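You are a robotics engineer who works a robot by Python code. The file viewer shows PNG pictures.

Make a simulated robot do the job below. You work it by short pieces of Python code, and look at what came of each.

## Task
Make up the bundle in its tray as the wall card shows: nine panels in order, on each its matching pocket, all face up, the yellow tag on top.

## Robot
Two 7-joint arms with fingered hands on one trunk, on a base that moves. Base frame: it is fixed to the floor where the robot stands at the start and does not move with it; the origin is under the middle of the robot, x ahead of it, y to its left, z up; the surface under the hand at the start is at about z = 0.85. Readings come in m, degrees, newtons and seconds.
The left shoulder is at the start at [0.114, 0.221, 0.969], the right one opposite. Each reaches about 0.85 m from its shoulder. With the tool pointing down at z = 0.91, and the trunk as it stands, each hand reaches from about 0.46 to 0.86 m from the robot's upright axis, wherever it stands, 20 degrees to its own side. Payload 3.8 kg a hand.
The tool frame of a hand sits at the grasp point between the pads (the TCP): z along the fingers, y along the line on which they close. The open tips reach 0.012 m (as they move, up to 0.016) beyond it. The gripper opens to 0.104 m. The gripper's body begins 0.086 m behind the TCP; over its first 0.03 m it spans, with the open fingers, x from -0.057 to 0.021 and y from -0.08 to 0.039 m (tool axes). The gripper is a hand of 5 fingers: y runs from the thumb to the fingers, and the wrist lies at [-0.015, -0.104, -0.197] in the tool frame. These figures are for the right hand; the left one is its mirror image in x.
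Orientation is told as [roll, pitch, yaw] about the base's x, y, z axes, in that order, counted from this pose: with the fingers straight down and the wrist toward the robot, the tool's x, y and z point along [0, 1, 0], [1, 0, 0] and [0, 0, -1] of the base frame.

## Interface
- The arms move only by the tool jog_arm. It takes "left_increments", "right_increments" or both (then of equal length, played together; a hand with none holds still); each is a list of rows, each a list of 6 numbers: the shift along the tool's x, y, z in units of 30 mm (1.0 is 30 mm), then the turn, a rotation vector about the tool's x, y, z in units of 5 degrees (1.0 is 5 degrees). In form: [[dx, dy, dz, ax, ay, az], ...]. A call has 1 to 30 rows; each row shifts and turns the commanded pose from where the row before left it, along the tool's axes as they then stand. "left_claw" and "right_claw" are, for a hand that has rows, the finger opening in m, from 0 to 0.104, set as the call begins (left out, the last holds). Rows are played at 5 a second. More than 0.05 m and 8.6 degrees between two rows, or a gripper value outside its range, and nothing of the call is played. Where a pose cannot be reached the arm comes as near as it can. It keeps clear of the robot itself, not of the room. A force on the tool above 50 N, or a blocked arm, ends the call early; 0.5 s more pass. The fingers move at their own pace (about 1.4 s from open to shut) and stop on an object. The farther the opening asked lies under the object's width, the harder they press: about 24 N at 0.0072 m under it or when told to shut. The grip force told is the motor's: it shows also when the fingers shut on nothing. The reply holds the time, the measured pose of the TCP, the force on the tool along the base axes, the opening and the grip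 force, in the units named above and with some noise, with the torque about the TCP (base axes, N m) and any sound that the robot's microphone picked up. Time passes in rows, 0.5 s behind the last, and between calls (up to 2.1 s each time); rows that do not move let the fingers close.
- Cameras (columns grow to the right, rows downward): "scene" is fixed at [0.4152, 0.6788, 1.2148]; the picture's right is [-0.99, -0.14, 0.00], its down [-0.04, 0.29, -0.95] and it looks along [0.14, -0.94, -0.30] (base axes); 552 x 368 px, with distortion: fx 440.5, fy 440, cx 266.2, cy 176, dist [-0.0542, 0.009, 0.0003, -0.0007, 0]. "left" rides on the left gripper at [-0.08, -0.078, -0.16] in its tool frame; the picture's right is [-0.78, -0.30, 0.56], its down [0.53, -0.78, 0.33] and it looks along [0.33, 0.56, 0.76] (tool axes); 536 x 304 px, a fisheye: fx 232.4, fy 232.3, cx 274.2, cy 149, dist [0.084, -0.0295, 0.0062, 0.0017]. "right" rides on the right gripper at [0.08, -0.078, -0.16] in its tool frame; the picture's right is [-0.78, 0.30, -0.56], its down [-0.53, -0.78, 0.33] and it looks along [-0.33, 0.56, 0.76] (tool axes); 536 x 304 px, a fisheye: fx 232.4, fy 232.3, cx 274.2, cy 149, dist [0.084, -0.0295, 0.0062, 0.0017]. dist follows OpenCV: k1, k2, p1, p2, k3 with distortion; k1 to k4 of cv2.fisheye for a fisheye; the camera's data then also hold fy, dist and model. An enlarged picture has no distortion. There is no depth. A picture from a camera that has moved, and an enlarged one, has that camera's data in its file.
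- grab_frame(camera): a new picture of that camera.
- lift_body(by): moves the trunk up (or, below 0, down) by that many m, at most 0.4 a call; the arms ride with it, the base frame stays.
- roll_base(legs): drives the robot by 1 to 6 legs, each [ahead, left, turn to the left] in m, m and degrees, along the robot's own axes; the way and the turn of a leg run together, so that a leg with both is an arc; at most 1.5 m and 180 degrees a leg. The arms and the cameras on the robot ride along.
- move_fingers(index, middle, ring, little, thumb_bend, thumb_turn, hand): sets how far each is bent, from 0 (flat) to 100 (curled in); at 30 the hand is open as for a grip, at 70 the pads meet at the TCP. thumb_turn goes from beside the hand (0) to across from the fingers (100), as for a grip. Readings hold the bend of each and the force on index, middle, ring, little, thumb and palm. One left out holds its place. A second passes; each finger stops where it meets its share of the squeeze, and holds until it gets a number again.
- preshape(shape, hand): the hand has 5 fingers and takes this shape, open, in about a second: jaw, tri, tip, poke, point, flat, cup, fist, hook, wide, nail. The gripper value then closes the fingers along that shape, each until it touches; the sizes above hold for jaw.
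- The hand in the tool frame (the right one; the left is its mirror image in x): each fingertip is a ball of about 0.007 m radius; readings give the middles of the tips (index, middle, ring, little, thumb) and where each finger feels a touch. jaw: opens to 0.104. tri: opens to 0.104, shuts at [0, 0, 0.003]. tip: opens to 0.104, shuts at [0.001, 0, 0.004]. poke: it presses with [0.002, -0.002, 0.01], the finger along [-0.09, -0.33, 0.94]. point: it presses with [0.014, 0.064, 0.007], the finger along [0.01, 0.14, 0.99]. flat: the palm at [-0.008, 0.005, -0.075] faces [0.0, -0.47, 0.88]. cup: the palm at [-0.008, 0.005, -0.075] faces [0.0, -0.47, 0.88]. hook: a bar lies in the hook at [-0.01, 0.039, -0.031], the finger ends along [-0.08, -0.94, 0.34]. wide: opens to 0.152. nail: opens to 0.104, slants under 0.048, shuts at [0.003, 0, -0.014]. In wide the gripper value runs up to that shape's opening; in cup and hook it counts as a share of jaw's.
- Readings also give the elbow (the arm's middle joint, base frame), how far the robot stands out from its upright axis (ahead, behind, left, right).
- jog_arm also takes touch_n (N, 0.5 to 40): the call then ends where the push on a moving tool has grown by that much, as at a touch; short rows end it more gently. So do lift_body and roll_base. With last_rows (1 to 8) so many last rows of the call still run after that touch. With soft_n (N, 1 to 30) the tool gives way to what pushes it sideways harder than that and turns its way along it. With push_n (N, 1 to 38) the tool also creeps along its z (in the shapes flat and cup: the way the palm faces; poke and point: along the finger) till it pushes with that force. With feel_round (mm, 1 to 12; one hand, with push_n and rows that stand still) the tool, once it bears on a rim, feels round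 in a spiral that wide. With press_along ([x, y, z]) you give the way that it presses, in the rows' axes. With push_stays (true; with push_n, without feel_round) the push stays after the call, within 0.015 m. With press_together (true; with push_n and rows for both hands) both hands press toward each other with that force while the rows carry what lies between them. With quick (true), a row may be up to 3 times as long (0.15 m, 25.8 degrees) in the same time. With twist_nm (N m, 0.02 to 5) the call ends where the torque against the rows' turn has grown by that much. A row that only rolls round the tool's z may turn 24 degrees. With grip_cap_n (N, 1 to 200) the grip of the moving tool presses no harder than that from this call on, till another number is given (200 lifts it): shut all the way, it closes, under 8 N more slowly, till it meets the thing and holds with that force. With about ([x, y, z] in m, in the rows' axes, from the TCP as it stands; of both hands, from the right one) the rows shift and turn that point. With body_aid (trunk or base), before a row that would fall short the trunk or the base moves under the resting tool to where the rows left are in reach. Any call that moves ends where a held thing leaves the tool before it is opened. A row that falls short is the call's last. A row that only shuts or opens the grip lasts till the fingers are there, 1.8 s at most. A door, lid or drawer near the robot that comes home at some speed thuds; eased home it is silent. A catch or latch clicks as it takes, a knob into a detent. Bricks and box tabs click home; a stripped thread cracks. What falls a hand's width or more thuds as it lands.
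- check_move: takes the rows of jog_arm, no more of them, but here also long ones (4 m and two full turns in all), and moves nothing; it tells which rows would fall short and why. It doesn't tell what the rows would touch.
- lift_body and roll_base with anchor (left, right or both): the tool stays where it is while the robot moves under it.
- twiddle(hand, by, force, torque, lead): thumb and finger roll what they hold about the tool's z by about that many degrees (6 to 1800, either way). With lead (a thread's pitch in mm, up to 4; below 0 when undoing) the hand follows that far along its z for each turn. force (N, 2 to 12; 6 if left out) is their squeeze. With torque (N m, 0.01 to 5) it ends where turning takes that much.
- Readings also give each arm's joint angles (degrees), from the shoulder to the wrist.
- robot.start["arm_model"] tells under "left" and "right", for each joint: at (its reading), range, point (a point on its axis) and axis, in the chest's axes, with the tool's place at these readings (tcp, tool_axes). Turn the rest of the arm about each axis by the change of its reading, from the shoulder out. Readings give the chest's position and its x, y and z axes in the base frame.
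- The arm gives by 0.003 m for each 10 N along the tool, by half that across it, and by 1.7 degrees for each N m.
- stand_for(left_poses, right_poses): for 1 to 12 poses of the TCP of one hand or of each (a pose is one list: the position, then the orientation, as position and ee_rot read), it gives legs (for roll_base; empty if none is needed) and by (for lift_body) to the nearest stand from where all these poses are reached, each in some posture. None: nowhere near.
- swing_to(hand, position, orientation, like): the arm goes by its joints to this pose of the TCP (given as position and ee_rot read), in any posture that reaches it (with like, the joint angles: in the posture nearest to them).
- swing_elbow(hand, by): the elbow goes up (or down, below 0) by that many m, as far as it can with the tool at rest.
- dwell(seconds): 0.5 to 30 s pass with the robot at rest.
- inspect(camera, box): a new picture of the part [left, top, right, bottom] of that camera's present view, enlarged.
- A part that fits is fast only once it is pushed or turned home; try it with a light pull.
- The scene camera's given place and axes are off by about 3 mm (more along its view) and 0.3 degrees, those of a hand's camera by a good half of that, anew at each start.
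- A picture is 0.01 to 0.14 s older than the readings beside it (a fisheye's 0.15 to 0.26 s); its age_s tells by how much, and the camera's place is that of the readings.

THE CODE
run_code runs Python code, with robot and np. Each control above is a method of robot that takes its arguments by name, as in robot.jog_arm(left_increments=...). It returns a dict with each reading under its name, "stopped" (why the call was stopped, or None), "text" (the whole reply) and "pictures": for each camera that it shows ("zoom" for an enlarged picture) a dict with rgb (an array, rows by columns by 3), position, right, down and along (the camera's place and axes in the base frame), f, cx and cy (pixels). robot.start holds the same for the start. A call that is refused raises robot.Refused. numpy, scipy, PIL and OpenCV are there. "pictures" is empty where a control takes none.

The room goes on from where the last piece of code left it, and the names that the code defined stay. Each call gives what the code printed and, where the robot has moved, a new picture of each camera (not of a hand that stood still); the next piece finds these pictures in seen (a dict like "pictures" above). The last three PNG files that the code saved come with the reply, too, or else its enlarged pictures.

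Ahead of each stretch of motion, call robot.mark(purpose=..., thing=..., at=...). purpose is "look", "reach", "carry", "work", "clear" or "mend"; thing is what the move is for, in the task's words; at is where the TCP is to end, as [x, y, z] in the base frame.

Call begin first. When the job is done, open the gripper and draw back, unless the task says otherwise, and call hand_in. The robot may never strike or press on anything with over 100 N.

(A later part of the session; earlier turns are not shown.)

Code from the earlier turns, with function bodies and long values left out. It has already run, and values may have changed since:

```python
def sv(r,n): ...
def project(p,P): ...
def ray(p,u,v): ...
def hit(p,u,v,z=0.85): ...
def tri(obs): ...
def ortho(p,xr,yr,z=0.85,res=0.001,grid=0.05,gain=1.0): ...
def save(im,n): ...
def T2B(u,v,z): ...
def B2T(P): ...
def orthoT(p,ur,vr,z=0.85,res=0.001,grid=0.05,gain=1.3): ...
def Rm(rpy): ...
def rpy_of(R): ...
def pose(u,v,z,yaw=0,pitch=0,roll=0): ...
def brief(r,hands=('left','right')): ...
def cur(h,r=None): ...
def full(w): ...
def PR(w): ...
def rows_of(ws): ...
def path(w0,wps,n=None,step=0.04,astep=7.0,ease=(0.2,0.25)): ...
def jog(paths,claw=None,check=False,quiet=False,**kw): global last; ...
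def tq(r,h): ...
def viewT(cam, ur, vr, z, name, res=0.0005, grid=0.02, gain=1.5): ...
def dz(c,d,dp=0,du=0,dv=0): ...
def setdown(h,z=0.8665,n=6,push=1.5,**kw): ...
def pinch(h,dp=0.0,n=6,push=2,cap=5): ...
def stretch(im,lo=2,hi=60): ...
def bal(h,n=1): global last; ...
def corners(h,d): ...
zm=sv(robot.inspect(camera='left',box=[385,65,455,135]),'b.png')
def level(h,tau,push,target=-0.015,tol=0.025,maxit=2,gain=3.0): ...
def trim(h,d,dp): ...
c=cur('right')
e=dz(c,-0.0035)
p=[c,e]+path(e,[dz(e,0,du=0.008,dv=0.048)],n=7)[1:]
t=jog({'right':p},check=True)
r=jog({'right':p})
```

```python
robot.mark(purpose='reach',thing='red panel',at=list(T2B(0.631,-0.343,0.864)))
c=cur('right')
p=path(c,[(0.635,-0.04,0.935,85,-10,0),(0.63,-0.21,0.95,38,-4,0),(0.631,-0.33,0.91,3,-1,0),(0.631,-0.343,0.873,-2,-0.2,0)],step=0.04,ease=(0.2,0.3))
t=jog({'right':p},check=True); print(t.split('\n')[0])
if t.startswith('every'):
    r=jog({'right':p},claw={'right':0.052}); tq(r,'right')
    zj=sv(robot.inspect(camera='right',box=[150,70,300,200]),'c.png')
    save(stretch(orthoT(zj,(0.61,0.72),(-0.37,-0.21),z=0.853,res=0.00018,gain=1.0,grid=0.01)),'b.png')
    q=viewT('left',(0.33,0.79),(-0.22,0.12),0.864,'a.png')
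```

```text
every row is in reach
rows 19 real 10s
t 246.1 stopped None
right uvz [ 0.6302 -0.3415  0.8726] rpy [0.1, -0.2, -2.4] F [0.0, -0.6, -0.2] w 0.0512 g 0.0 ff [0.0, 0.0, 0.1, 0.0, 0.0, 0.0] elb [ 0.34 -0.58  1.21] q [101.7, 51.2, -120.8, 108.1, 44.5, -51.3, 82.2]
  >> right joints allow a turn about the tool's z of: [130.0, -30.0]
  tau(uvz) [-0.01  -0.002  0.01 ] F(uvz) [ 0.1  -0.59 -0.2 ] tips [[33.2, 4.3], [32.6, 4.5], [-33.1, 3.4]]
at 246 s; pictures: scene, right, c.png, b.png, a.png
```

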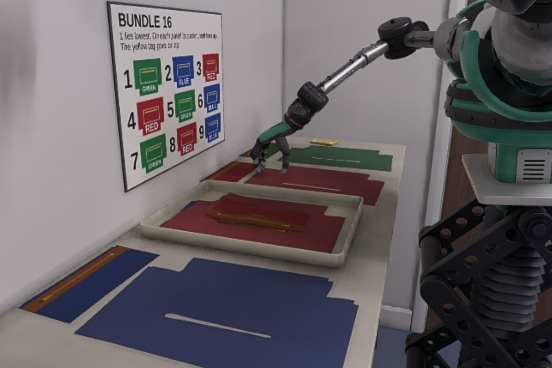

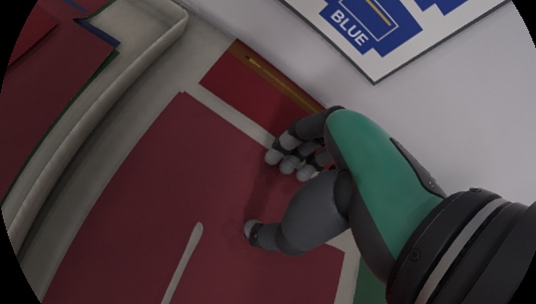

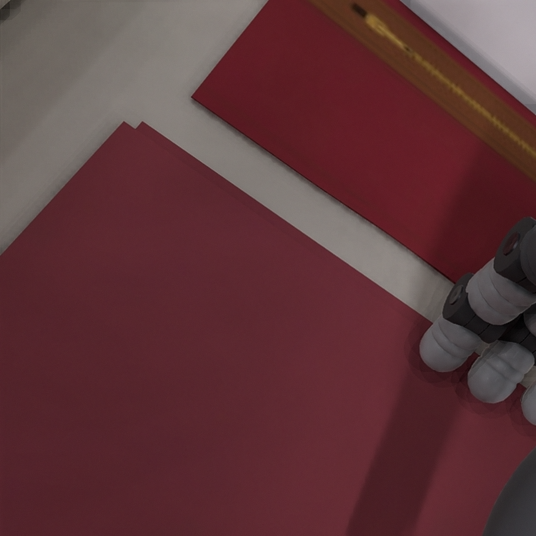

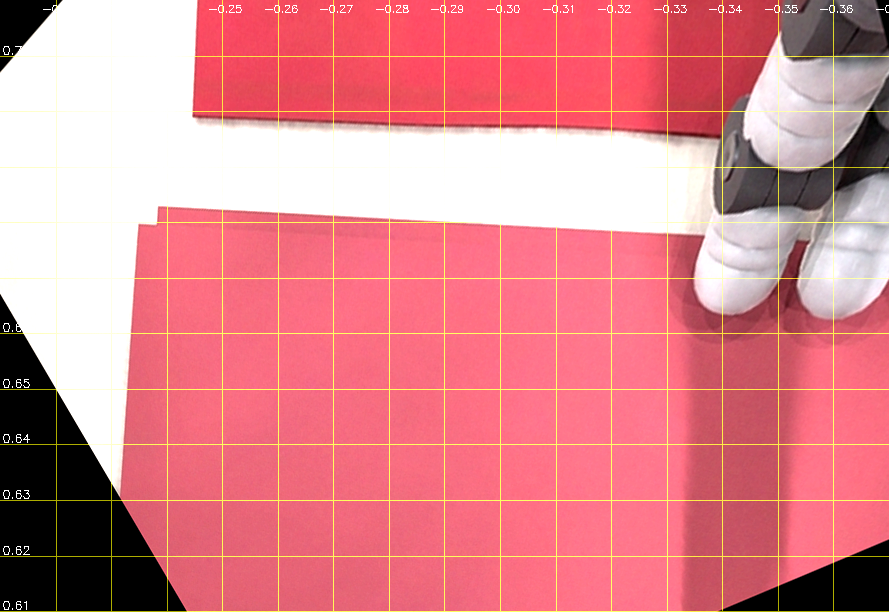

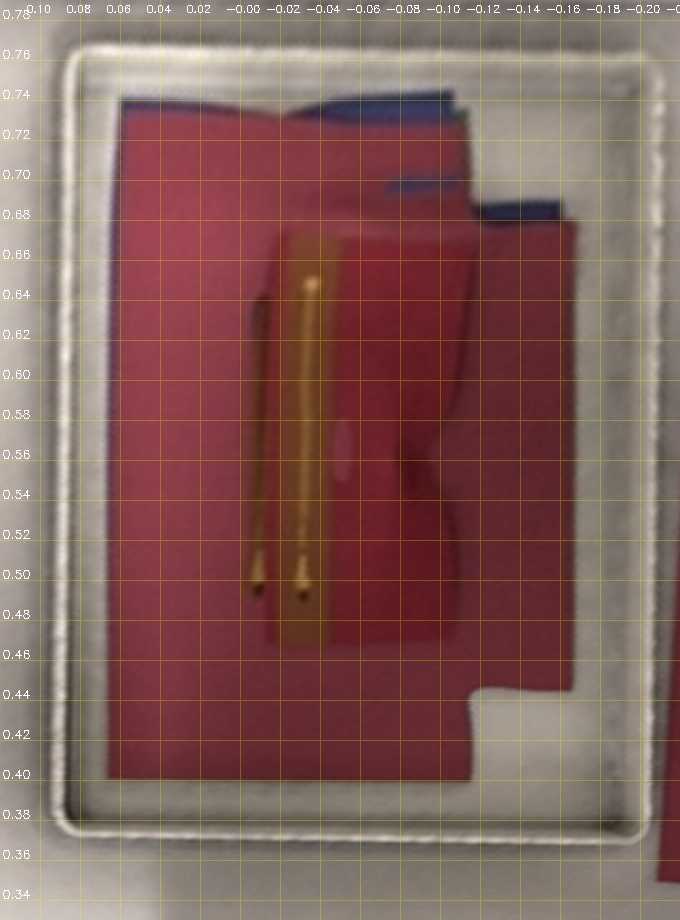

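```python
def settle(h,Ft,tt=-0.02,z=0.8655,maxit=4,**kw):
    setdown(h,z=z,push=Ft,n=5,**kw); tau,F=bal(h)
    for i in range(maxit):
        okF=abs(F-Ft)<0.8; okT=abs(tau-tt)<0.03
        if okF and okT: return True
        dp=0 if okT else float(np.sign(tau-tt)*np.clip(abs(tau-tt)/0.45,0.12,0.25))
        d=0 if abs(F-Ft)<0.4 else float(np.clip((F-Ft)/4000,-0.0006,0.0006))
        print('trim',round(d*1000,2),round(dp,2),end=' '); tau,F=trim(h,d,dp)
    return abs(F-Ft)<1.0 and abs(tau-tt)<0.04
ok=settle('right',3.6,z=0.865)
if ok:
    robot.mark(purpose='work',thing='red panel',at=list(T2B(0.63,-0.342,0.863)))
    r=pinch('right',dp=0.05,push=4,n=8)
    zk=sv(robot.inspect(camera='scene',box=[220,135,400,215]),'b.png')
    zj=sv(robot.inspect(camera='right',box=[100,60,360,304]),'c.png')
```

```text
rows 8 real 7s
t 248.2 stopped None
right uvz [ 0.6303 -0.3413  0.8637] rpy [0.2, -0.3, -2.5] F [0.7, -0.6, 4.2] w 0.052 g 0.1 ff [0.0, 0.0, 0.0, 0.0, 0.0, 0.1] elb [ 0.34 -0.58  1.21] q [100.2, 50.9, -120.6, 107.4, 42.9, -50.9, 83.2]
  >> left_mean force: [0.08, 0.15, 0.02]
  >> right_mean force: [-0.29, -0.32, 4.19]
  >> right joints allow a turn about the tool's z of: [130.0, -30.0]
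  tau(uvz) [ 0.016  0.145 -0.03 ] F(uvz) [ 0.79 -0.47  4.2 ] tips [[32.6, 2.7], [32.6, 4.5], [-33.1, 3.4]]
tau_v [np.float64(0.145), np.float64(0.112)] Fz [4.2, 4.02] pitch -0.2
trim 0.1 0.25 tau_v [np.float64(0.024), np.float64(0.146)] Fz [2.1, 3.13] pitch -0.5
trim -0.12 0.23 tau_v [np.float64(0.025), np.float64(-0.107)] Fz [3.1, 3.13] pitch 0.0
rows 8 real 11s
t 253.3 stopped None
right uvz [ 0.6282 -0.3417  0.8629] rpy [0.1, 0.1, -2.4] F [-0.5, 0.2, 5.0] w 0.0 g 4.7 ff [0.0, 0.0, 0.0, 0.0, 0.1, 0.0] elb [ 0.34 -0.58  1.21] q [100.2, 50.8, -120.5, 107.3, 43.7, -51.1, 82.5]
  >> left_mean force: [0.0, -0.02, 0.0]
  >> right_mean force: [-0.13, 0.04, 4.42]
  >> right joints allow a turn about the tool's z of: [130.0, -30.0]
  tau(uvz) [ 0.006  0.082 -0.01 ] F(uvz) [-0.53  0.11  5.  ] tips [[2.7, 3.8], [1.6, 3.9], [-8.9, 2.0]]
at 253 s; pictures: scene, right, b.png, c.png
```

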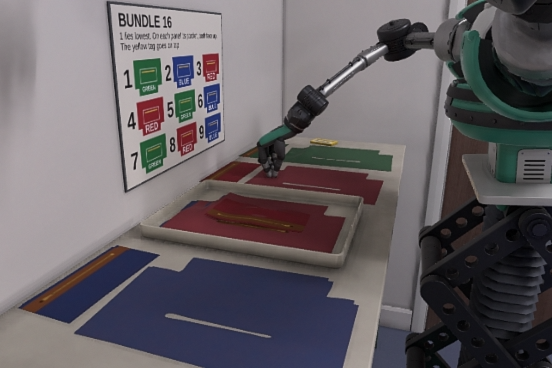

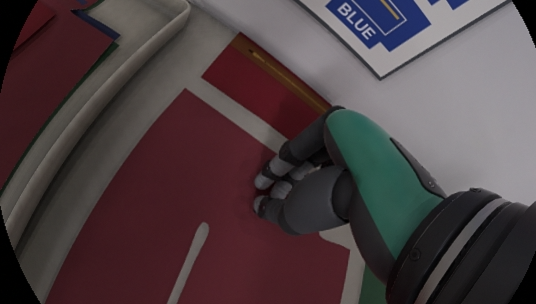

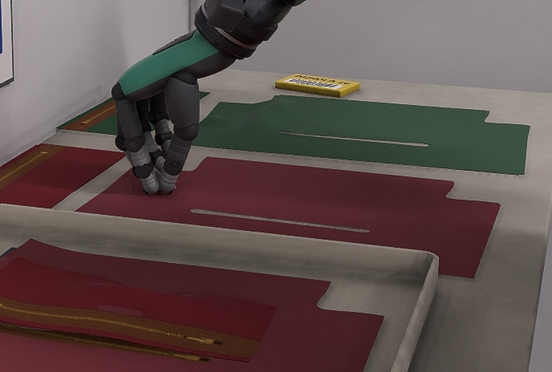

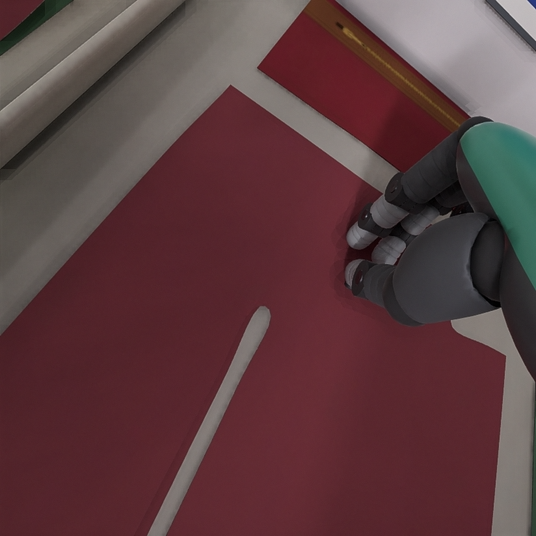

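```python
zj=sv(robot.inspect(camera='right',box=[170,75,310,235]),'c.png')
save(stretch(orthoT(zj,(0.59,0.71),(-0.38,-0.21),z=0.853,res=0.00018,gain=1.0,grid=0.01)),'b.png')
zk=sv(robot.inspect(camera='scene',box=[245,150,300,187]),'a.png')
```

```text
at 253 s; pictures: c.png, b.png, a.png
```

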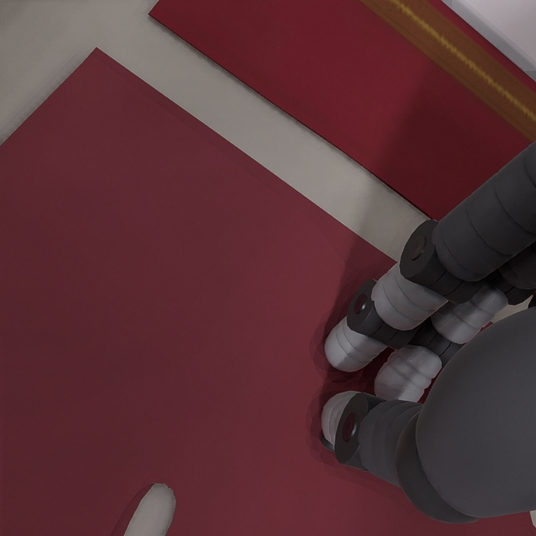

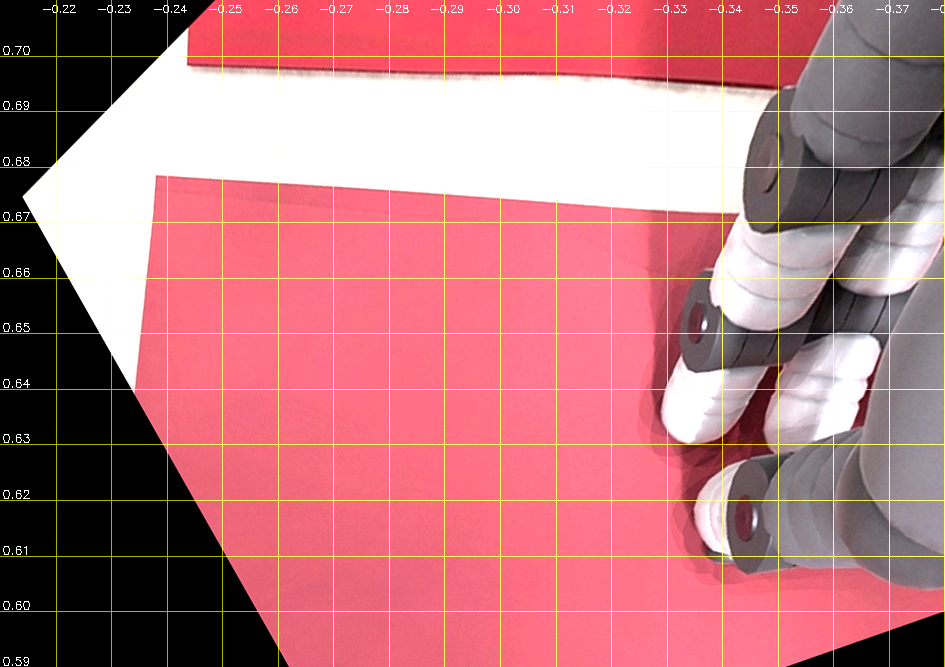

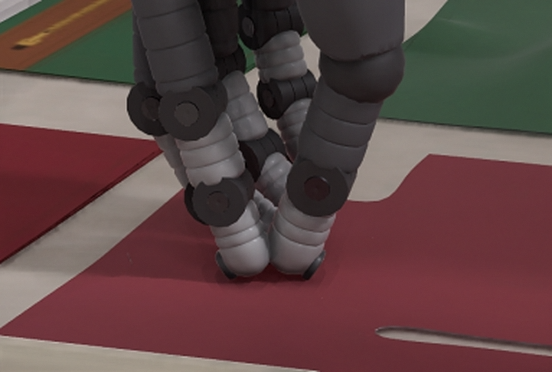

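```python
robot.mark(purpose='mend',thing='red panel',at=list(T2B(0.617,-0.342,0.863)))
c=dz(cur('right'),-0.002); e=c.copy(); e[0]=0.617; e[2]=0.869
r=jog({'right':path(c,[(0.624,-0.342,0.869,c[3],c[4],c[5]),e],n=3)+[e]*2},claw={'right':0.068},grip_cap_n=200)
zj=sv(robot.inspect(camera='right',box=[170,75,310,235]),'c.png')
save(stretch(orthoT(zj,(0.59,0.71),(-0.38,-0.21),z=0.853,res=0.00018,gain=1.0,grid=0.01)),'b.png')
ok=settle('right',3.8,z=0.865,tt=-0.03)
print(ok)
```

```text
rows 5 real 3s
t 254.5 stopped None
right uvz [ 0.6178 -0.3407  0.87  ] rpy [0.1, 0.1, -2.4] F [0.6, -0.5, -0.3] w 0.0676 g 0.0 ff [0.1, 0.0, 0.1, 0.0, 0.0, 0.1] elb [ 0.33 -0.59  1.21] q [100.9, 52.7, -120.3, 110.6, 43.1, -52.8, 82.9]
  >> left_mean force: [-0.1, -0.03, -0.24]
  >> right_mean force: [-0.3, 0.2, -0.11]
  >> right joints allow a turn about the tool's z of: [130.0, -30.0]
rows 8 real 6s
t 256.4 stopped None
right uvz [ 0.6173 -0.3426  0.8635] rpy [0.0, -0.3, -2.4] F [-0.1, -0.6, 5.1] w 0.0676 g 0.2 ff [0.0, 0.1, 0.1, 0.0, 0.1, 0.0] elb [ 0.33 -0.59  1.21] q [99.6, 52.3, -120.2, 109.9, 41.5, -52.4, 83.8]
  >> left_mean force: [0.17, 0.11, -0.01]
  >> right_mean force: [-0.53, -0.5, 4.28]
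  >> right joints allow a turn about the tool's z of: [130.0, -30.0]
  tau(uvz) [-0.089 -0.188 -0.03 ] F(uvz) [ 0.   -0.61  5.1 ] tips [[40.5, 3.5], [40.9, 4.2], [-42.0, 3.5]]
tau_v [np.float64(-0.188), np.float64(-0.173)] Fz [5.1, 4.88] pitch -0.4
trim 0.27 -0.25 tau_v [np.float64(-0.035), np.float64(0.021)] Fz [3.1, 3.13] pitch -0.4
True
at 258 s; pictures: scene, right, c.png, b.png
```

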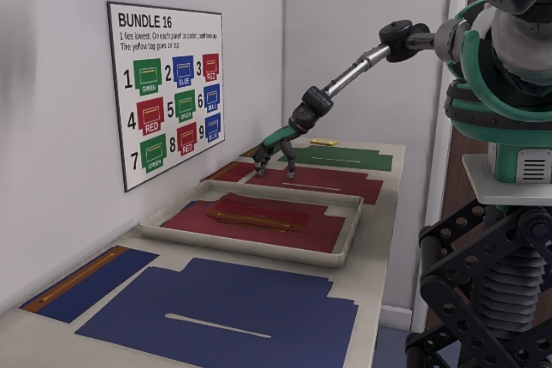

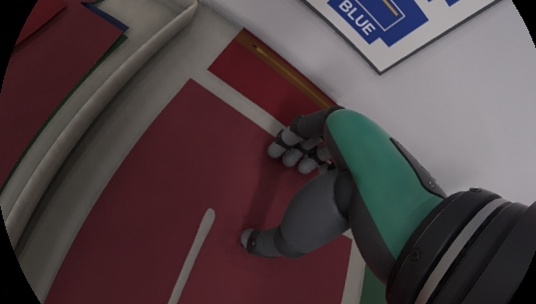

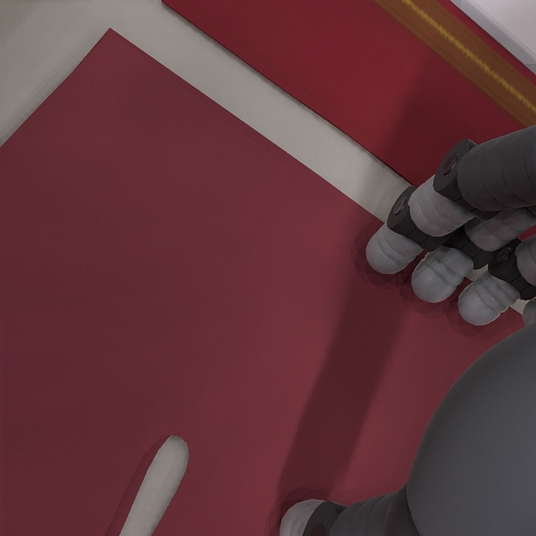

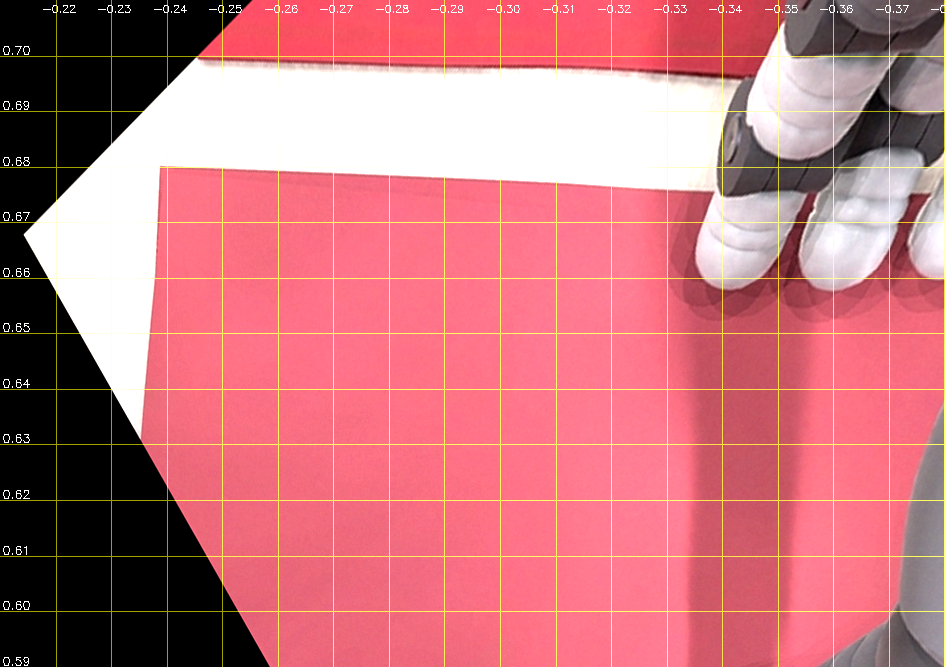

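```python
robot.mark(purpose='work',thing='red panel',at=list(T2B(0.617,-0.342,0.863)))
def pinch2(h,d=-0.0002,dp=0.4,push=4,n=11,cap=5):
    c=cur(h); ws=[c]+[dz(c,d,dp*min(1,(i+1)/4)) for i in range(n)]
    r=jog({h:ws},claw={h:0.0},grip_cap_n=cap,push_n=push); tq(r,h); return r
r=pinch2('right')
zk=sv(robot.inspect(camera='scene',box=[220,135,400,215]),'b.png')
zj=sv(robot.inspect(camera='right',box=[100,60,360,304]),'c.png')
```

```text
rows 11 real 13s
t 261.0 stopped None
right uvz [ 0.6171 -0.341   0.8627] rpy [0.2, 0.2, -2.5] F [-1.7, 0.1, 7.1] w 0.0056 g 0.1 ff [0.0, 0.0, 0.1, 0.0, 0.1, 0.1] elb [ 0.33 -0.59  1.21] q [99.6, 52.4, -119.8, 109.9, 42.3, -52.4, 83.3]
  >> left_mean force: [-0.03, 0.12, 0.04]
  >> right_mean force: [-0.34, -0.02, 4.56]
  >> right joints allow a turn about the tool's z of: [130.0, -30.0]
  tau(uvz) [-0.038  0.044 -0.03 ] F(uvz) [-1.69 -0.19  7.1 ] tips [[9.3, 4.1], [6.9, 3.9], [-17.2, 3.6]]
at 261 s; pictures: scene, right, b.png, c.png
```

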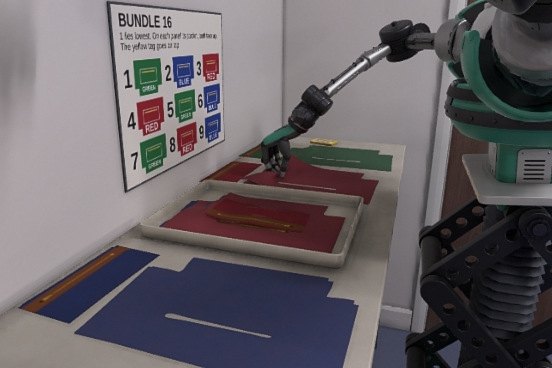

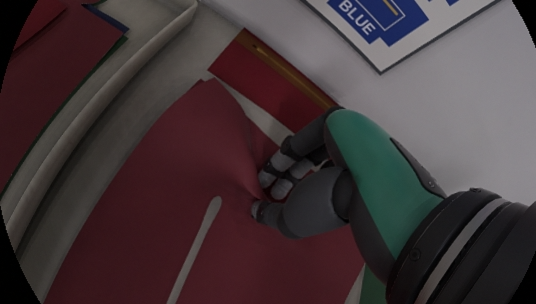

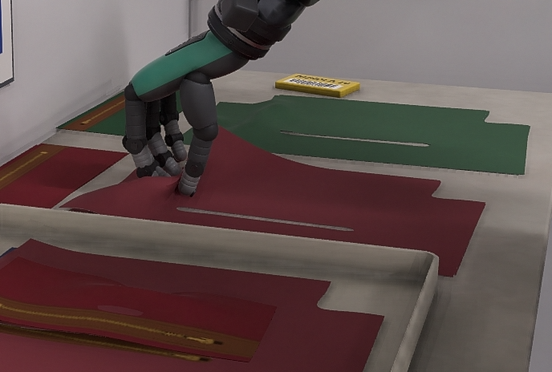

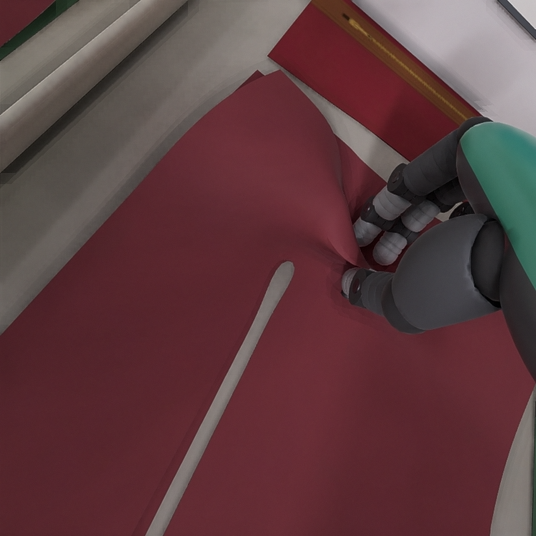

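```python
robot.mark(purpose='carry',thing='red panel',at=list(T2B(0.655,-0.046,0.92)))
c=cur('right')
r=jog({'right':[c]+path(dz(c,-0.002),[(0.605,-0.341,0.915,-2,0,0)],n=5)[1:]}); tq(r,'right')
zk=sv(robot.inspect(camera='scene',box=[220,115,400,215]),'b.png')
zj=sv(robot.inspect(camera='right',box=[100,60,360,304]),'c.png')
```

```text
rows 5 real 8s
t 263.0 stopped None
right uvz [ 0.6049 -0.3427  0.9147] rpy [0.2, 0.1, -1.9] F [-0.1, 0.4, -0.8] w 0.0 g 4.9 ff [0.1, 0.2, 0.0, 0.0, 0.1, 0.0] elb [ 0.32 -0.6   1.22] q [104.7, 57.0, -117.0, 116.3, 48.0, -57.3, 78.3]
  >> right joints allow a turn about the tool's z of: [120.0, -40.0]
  tau(uvz) [-0.03  -0.005 -0.01 ] F(uvz) [-0.17  0.38 -0.8 ] tips [[3.5, 4.8], [3.1, 4.8], [-11.9, 3.5]]
at 263 s; pictures: scene, right, b.png, c.png
```

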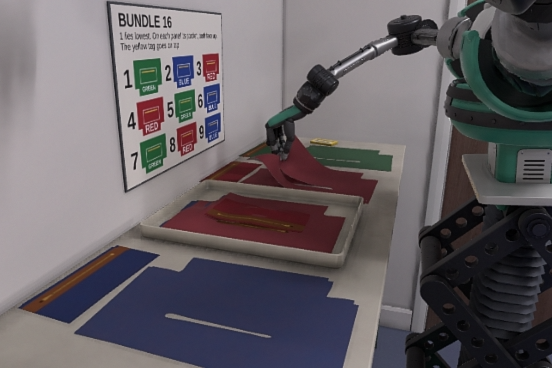

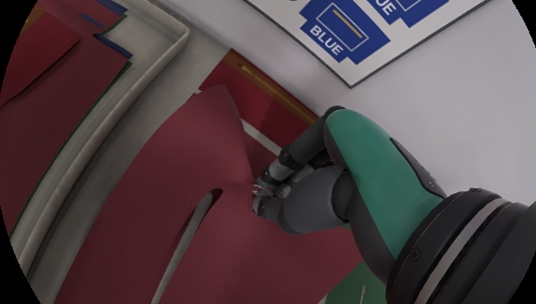

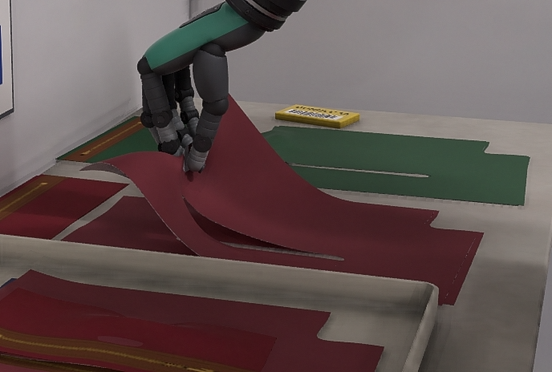

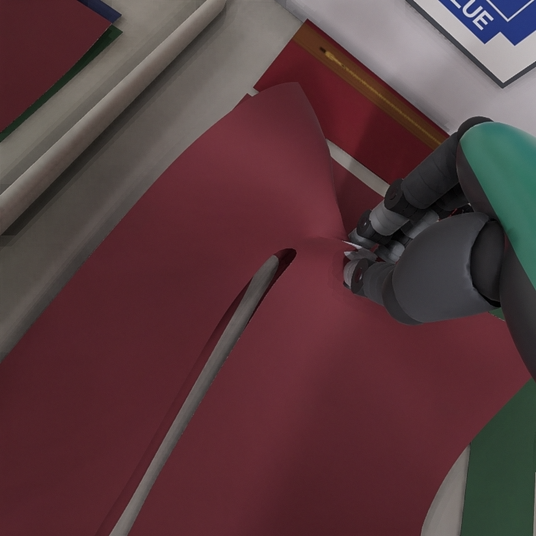

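```python
def hangviews(h):
    global zk,zj,zm
    zk=sv(robot.inspect(camera='scene',box=[280,130,420,270]),'a.png')
    if h=='right':
        zm=sv(robot.inspect(camera='left',box=[440,90,536,230]),'c.png')
        zj=sv(robot.inspect(camera='right',box=[110,130,330,304]),'b.png')
    else:
        zm=sv(robot.inspect(camera='left',box=[190,80,430,304]),'c.png')
        zj=sv(robot.inspect(camera='right',box=[0,70,90,210]),'b.png')
c=cur('right')
p=path(c,[(0.545,-0.335,1.05,1,3),(0.47,-0.26,1.175,6,9),(0.385,-0.018,1.19,10,14)],step=0.035,ease=(0.2,0.35))
t=jog({'right':p+path(p[-1],[(0.374,-0.01,1.15,10,14)],n=3)[1:]},check=True); print(t.split('\n')[0])
if t.startswith('every'):
    r=jog({'right':p}); tq(r,'right'); hangviews('right')
```

```text
every row is in reach
rows 22 real 22s
t 267.9 stopped None
right uvz [ 0.3839 -0.0144  1.1878] rpy [-0.4, 14.0, 10.0] F [0.5, -1.1, -0.5] w 0.0 g 5.0 ff [0.1, 0.0, 0.1, 0.2, 0.0, 0.1] elb [ 0.35 -0.37  1.41] q [138.3, 4.6, -88.8, 101.3, 110.3, -85.3, 87.4]
  >> right joints allow a turn about the tool's z of: [70.0, -170.0]
  tau(uvz) [ 0.003 -0.02  -0.01 ] F(uvz) [ 0.68 -1.   -0.5 ] tips [[3.5, 4.8], [3.1, 4.8], [-11.9, 3.5]]
at 268 s; pictures: scene, right, a.png, c.png, b.png
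```

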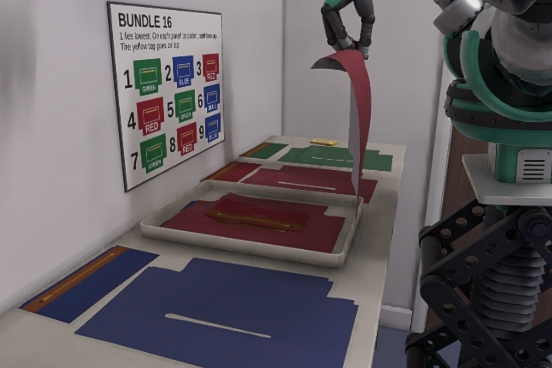

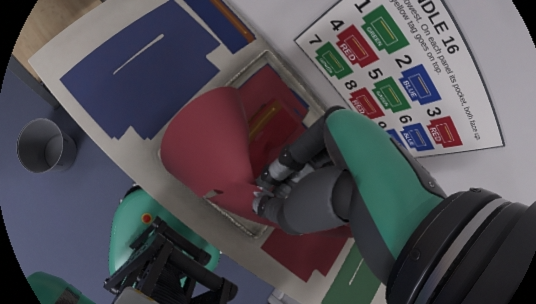

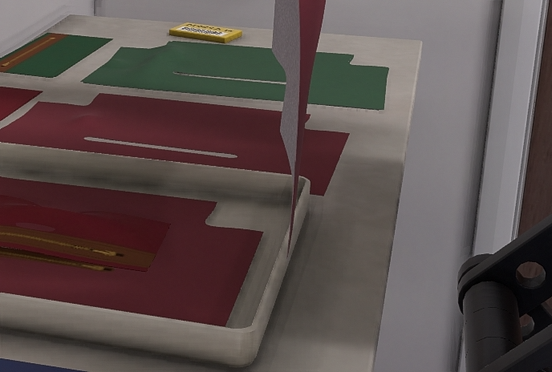

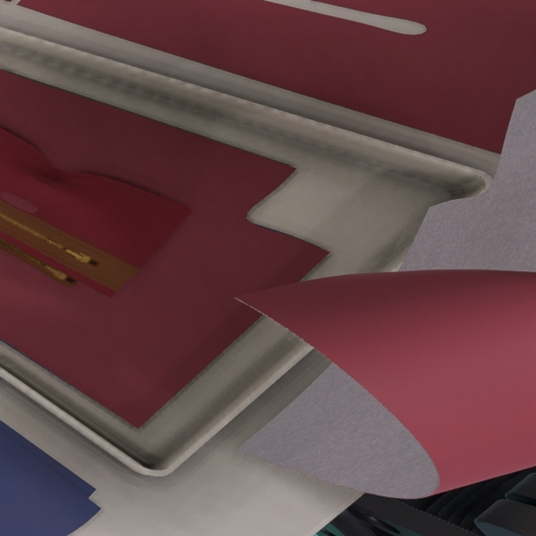

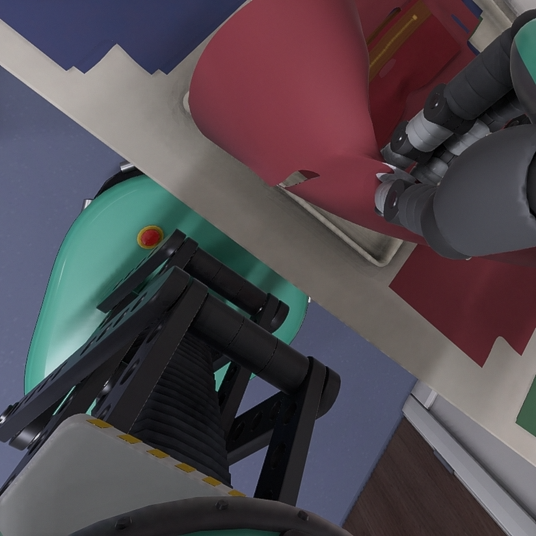

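```python
corners('right',{'near left':[(zk,289,257),(zm,243,451)],'near right':[(zk,291,170),(zm,429,206)],'tab near':[(zk,273,52),(zm,517,99)]})
```

```text
near left [0.363 0.05  0.914] [-0.021  0.064 -0.274] [0.0024 0.0024]
near right [ 0.385 -0.149  0.902] [ 0.001 -0.135 -0.285] [0.0024 0.0024]
tab near [ 0.406 -0.167  0.994] [ 0.022 -0.152 -0.194] [0.0018 0.0018]
at 268 s; pictures: none, as the robot has not moved
```

```python
c=cur('right')
p=path(c,[(0.362,-0.008,1.172,5,20),(0.362,-0.008,1.142,4,20),(0.41,-0.013,1.122,3,15),(0.47,-0.022,1.08,1,9),(0.525,-0.032,1.025,-1,6)],step=0.02,ease=(0.15,0.2))
t=jog({'right':p},check=True); print(t.split('\n')[0])
if t.startswith('every'):
    r=jog({'right':p}); tq(r,'right')
    zk=sv(robot.inspect(camera='scene',box=[130,60,430,280]),'b.png')
    q=viewT('right',(0.30,0.62),(-0.22,0.12),0.875,'a.png')
```

```text
every row is in reach
rows 16 real 15s
t 272.1 stopped None
right uvz [ 0.5247 -0.0329  1.0231] rpy [0.3, 6.1, -1.1] F [0.6, -0.1, 0.4] w 0.0 g 5.0 ff [0.0, 0.0, 0.0, 0.0, 0.0, 0.0] elb [ 0.39 -0.35  1.34] q [126.4, 1.0, -113.1, 98.5, 87.3, -67.6, 99.1]
  >> right joints allow a turn about the tool's z of: [80.0, -170.0]
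  tau(uvz) [-0.003  0.02  -0.01 ] F(uvz) [0.61 0.   0.4 ] tips [[3.5, 4.8], [3.1, 4.8], [-11.9, 3.5]]
at 272 s; pictures: scene, right, b.png, a.png
```

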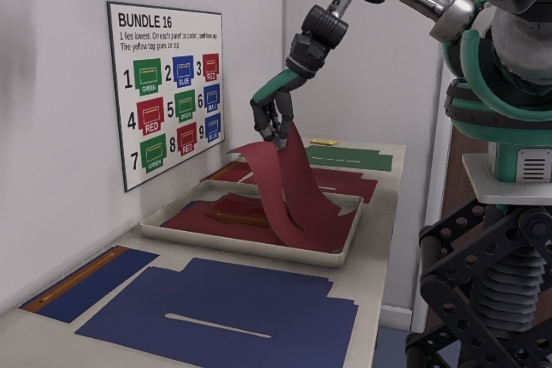

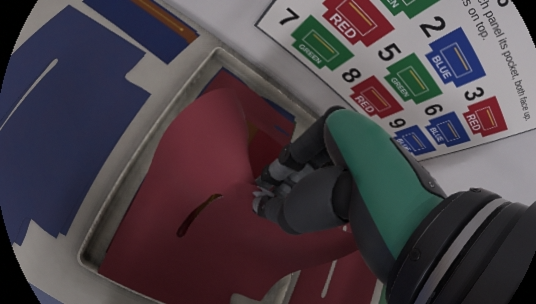

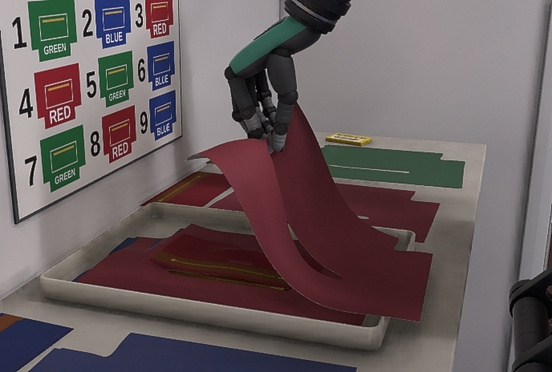

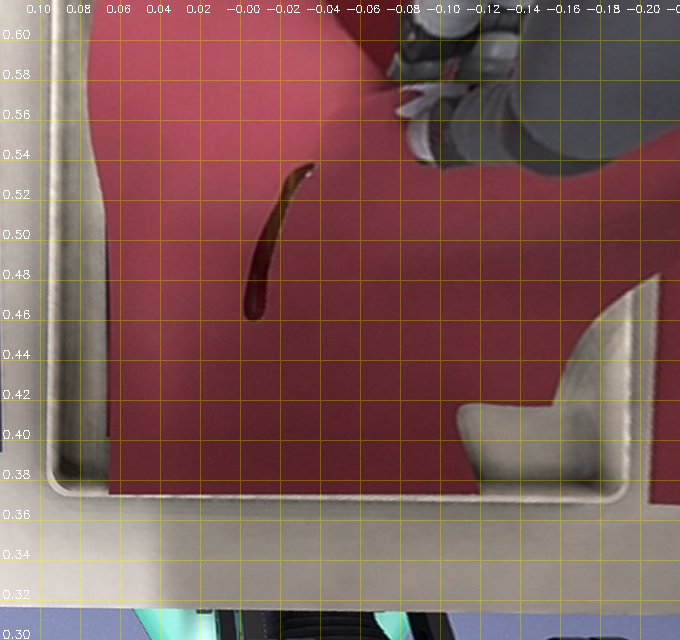

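```python
c=cur('right')
p=path(c,[(0.58,-0.04,0.975,0,-6,0),(0.626,-0.044,0.93,0,-22,0)],step=0.02,ease=(0.2,0.3))
r=jog({'right':p}); tq(r,'right')
zk=sv(robot.inspect(camera='scene',box=[130,120,380,280]),'b.png')
q=viewT('left',(0.33,0.79),(-0.22,0.12),0.864,'a.png')
zj=sv(robot.inspect(camera='right',box=[150,70,400,304]),'c.png')
```

```text
rows 9 real 19s
t 275.3 stopped None
right uvz [ 0.6262 -0.0451  0.9308] rpy [-0.1, -21.9, 0.1] F [-0.2, 0.7, -0.2] w 0.0 g 5.4 ff [0.1, 0.0, 0.1, 0.0, 0.0, 0.0] elb [ 0.43 -0.35  1.23] q [103.0, 0.6, -118.1, 94.0, 34.9, -75.8, 114.4]
  >> right joints allow a turn about the tool's z of: [80.0, -170.0]
  tau(uvz) [0.01  0.002 0.04 ] F(uvz) [-0.32  0.66 -0.2 ] tips [[2.3, 3.7], [3.1, 4.8], [-11.9, 3.5]]
at 275 s; pictures: scene, right, b.png, a.png, c.png
```

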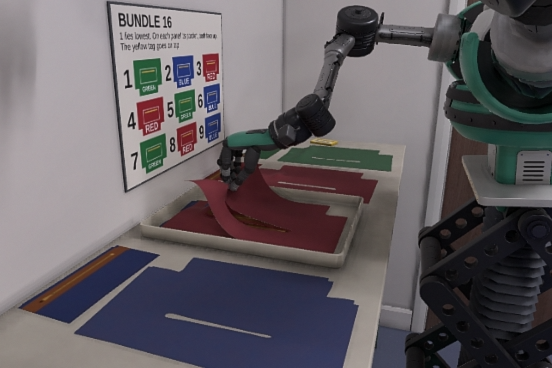

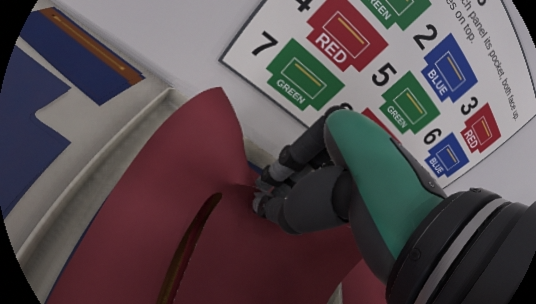

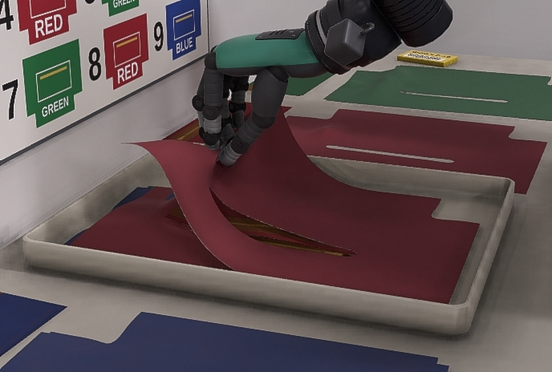

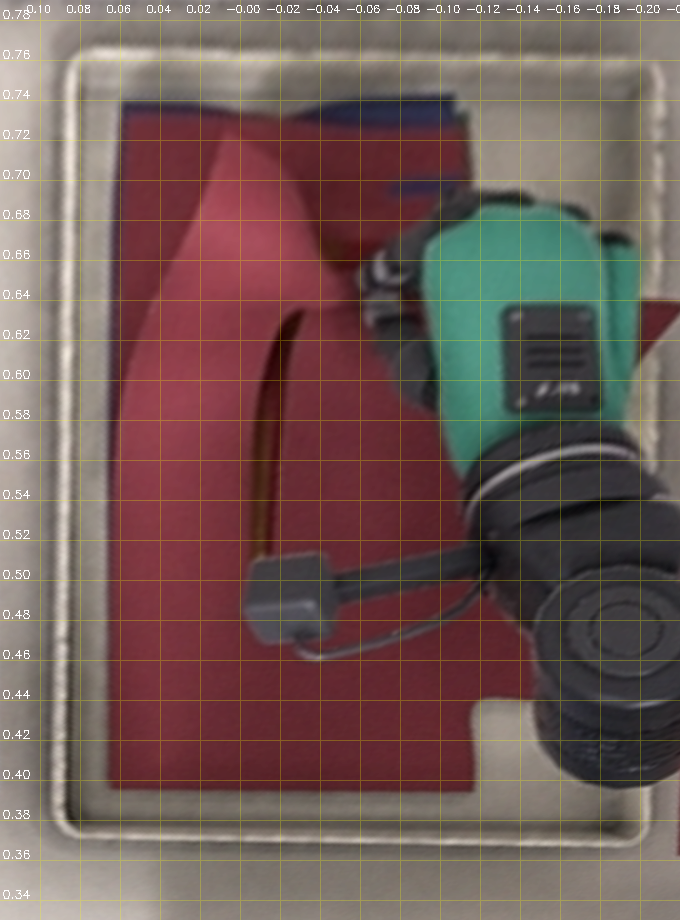

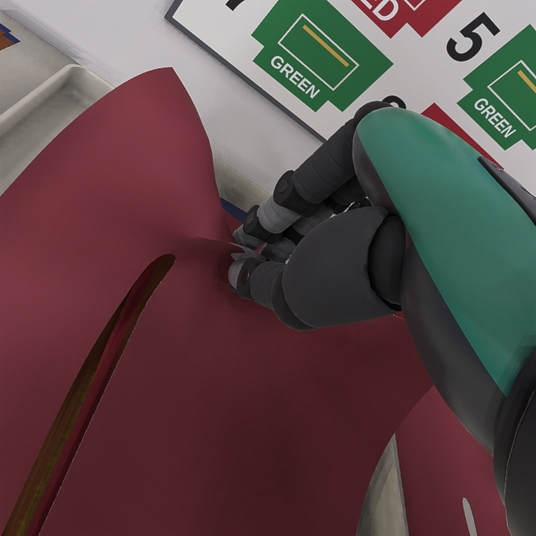

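```python
c=cur('right'); e=full((0.631,-0.044,0.935,3,-33,-10))
p=path(c,[e],n=4)
t=jog({'right':p},check=True); print(t.split('\n')[0])
if t.startswith('every'):
    r=jog({'right':p})
    zm=sv(robot.inspect(camera='left',box=[360,60,470,170]),'c.png')
    robot.mark(purpose='clear',thing='red panel',at=list(T2B(0.645,-0.07,0.96)))
    c=cur('right')
    r=jog({'right':[c]*2+path(c,[(0.645,-0.07,0.96,1,-15,-3)],n=4)},claw={'right':0.05})
    zk=sv(robot.inspect(camera='scene',box=[130,140,380,280]),'b.png')
    q=viewT('left',(0.33,0.79),(-0.22,0.12),0.866,'a.png')
```

```text
every row is in reach
rows 4 real 6s
t 276.7 stopped None
right uvz [ 0.6328 -0.0427  0.9348] rpy [-10.2, -33.4, 3.2] F [0.1, 0.1, 0.9] w 0.0 g 5.2 ff [0.0, 0.0, 0.0, 0.0, 0.1, 0.0] elb [ 0.42 -0.33  1.18] q [93.2, -2.8, -115.2, 89.6, 19.2, -89.6, 107.5]
  >> right joints allow a turn about the tool's z of: [70.0, -90.0]
rows 6 real 10s
t 279.2 stopped None
right uvz [ 0.645  -0.0699  0.9621] rpy [-3.0, -14.6, 0.9] F [-0.3, -0.3, 0.4] w 0.0484 g 0.0 ff [0.1, 0.0, 0.0, 0.1, 0.0, 0.1] elb [ 0.42 -0.39  1.2 ] q [95.8, 9.4, -103.3, 92.4, 37.4, -78.1, 93.9]
  >> right joints allow a turn about the tool's z of: [80.0, -60.0]
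at 279 s; pictures: scene, right, c.png, b.png, a.png
```

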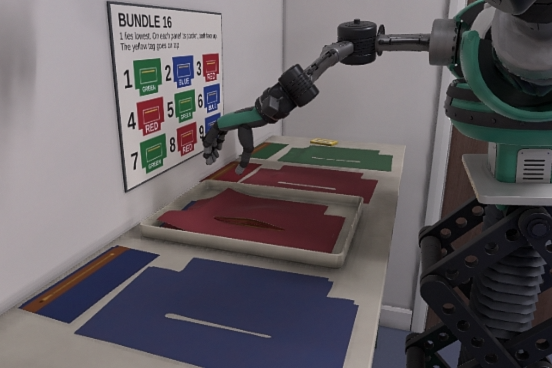

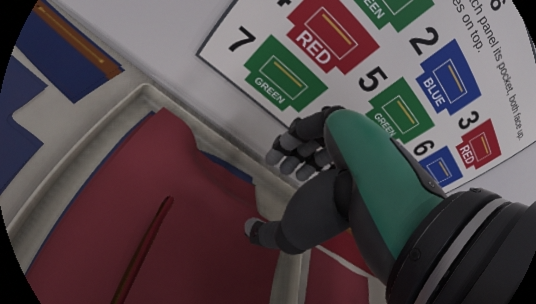

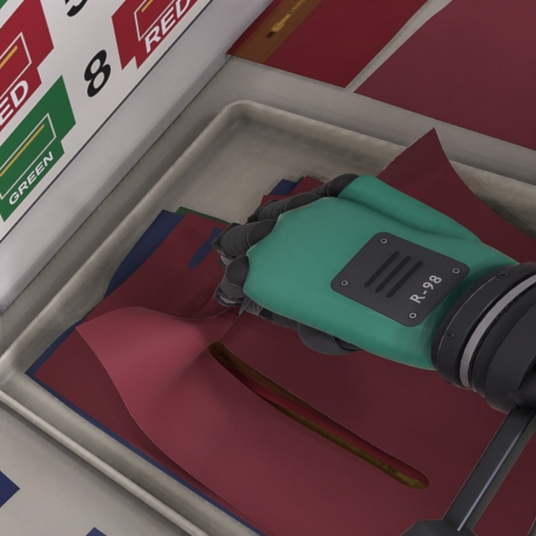

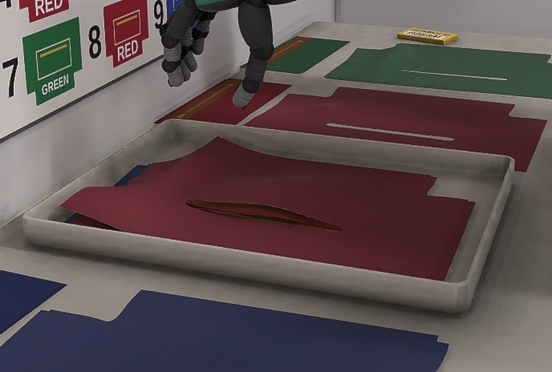

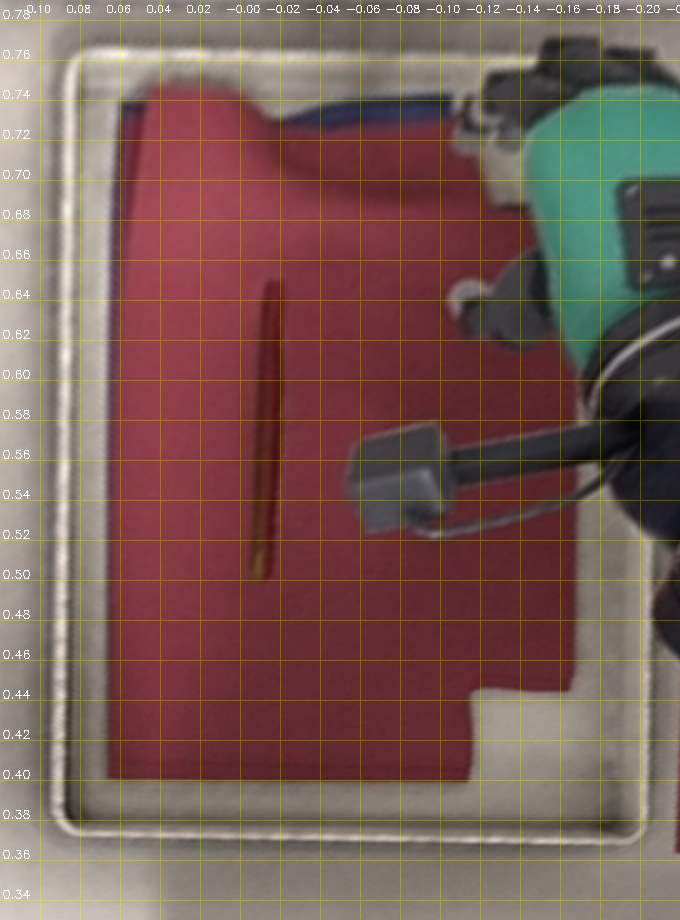

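```python
zk=sv(robot.inspect(camera='scene',box=[150,170,270,245]),'a.png')
zj=sv(robot.inspect(camera='right',box=[110,85,300,270]),'c.png')
zm=sv(robot.inspect(camera='left',box=[360,70,470,170]),'b.png')
```

```text
at 279 s; pictures: a.png, c.png, b.png
```

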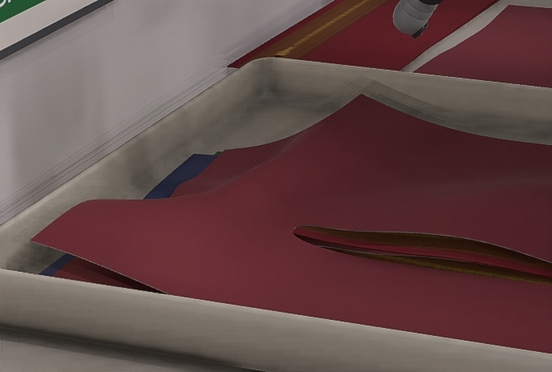

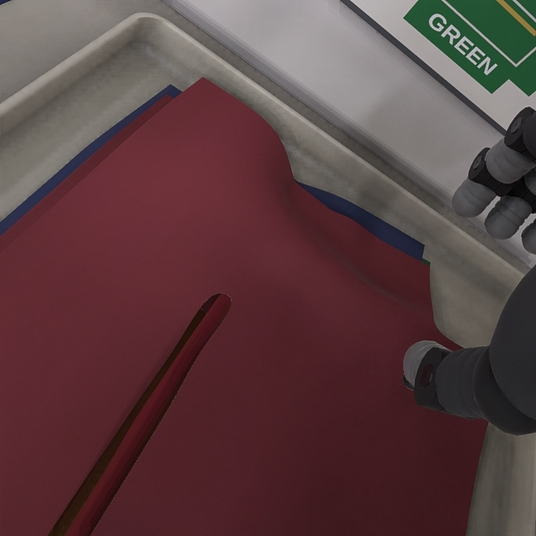

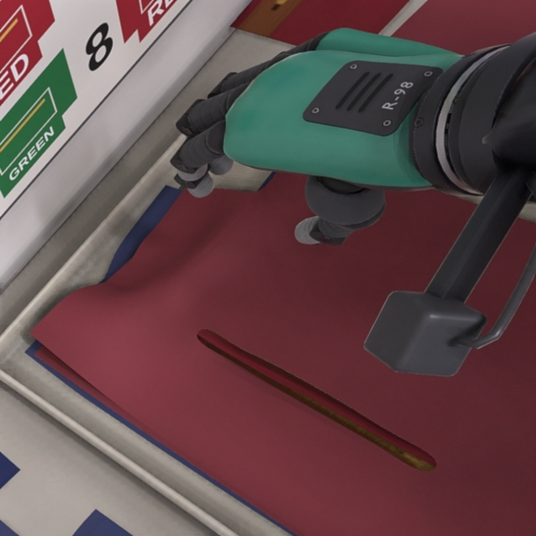

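```python
robot.mark(purpose='reach',thing='red pocket',at=list(T2B(0.732,-0.343,0.863)))
c=cur('right')
p=path(c,[(0.69,-0.22,0.95,-0.5,-5,0),(0.725,-0.33,0.905,-1.5,-0.6,0),(0.731,-0.343,0.872,-1.5,-0.1,0)],step=0.035,ease=(0.2,0.4))
r=jog({'right':p},claw={'right':0.043}); tq(r,'right')
q=viewT('right',(0.66,0.82),(-0.47,-0.20),0.852,'a.png',res=0.0003,gain=2.2,grid=0.01)
zk=sv(robot.inspect(camera='scene',box=[200,135,275,187]),'b.png')
```

```text
rows 13 real 7s
t 282.2 stopped None
right uvz [ 0.7302 -0.3427  0.8703] rpy [-0.1, -0.6, -1.3] F [-0.1, -0.3, -0.3] w 0.0436 g 0.0 ff [0.0, 0.1, 0.1, 0.1, 0.1, 0.0] elb [ 0.37 -0.54  1.18] q [90.6, 40.6, -106.4, 81.7, 54.5, -47.0, 62.1]
  >> right joints allow a turn about the tool's z of: [90.0, -80.0]
  tau(uvz) [-0.023  0.016  0.01 ] F(uvz) [-0.05 -0.31 -0.3 ] tips [[28.7, 3.8], [27.8, 4.2], [-29.3, 3.3]]
at 282 s; pictures: scene, right, a.png, b.png
```

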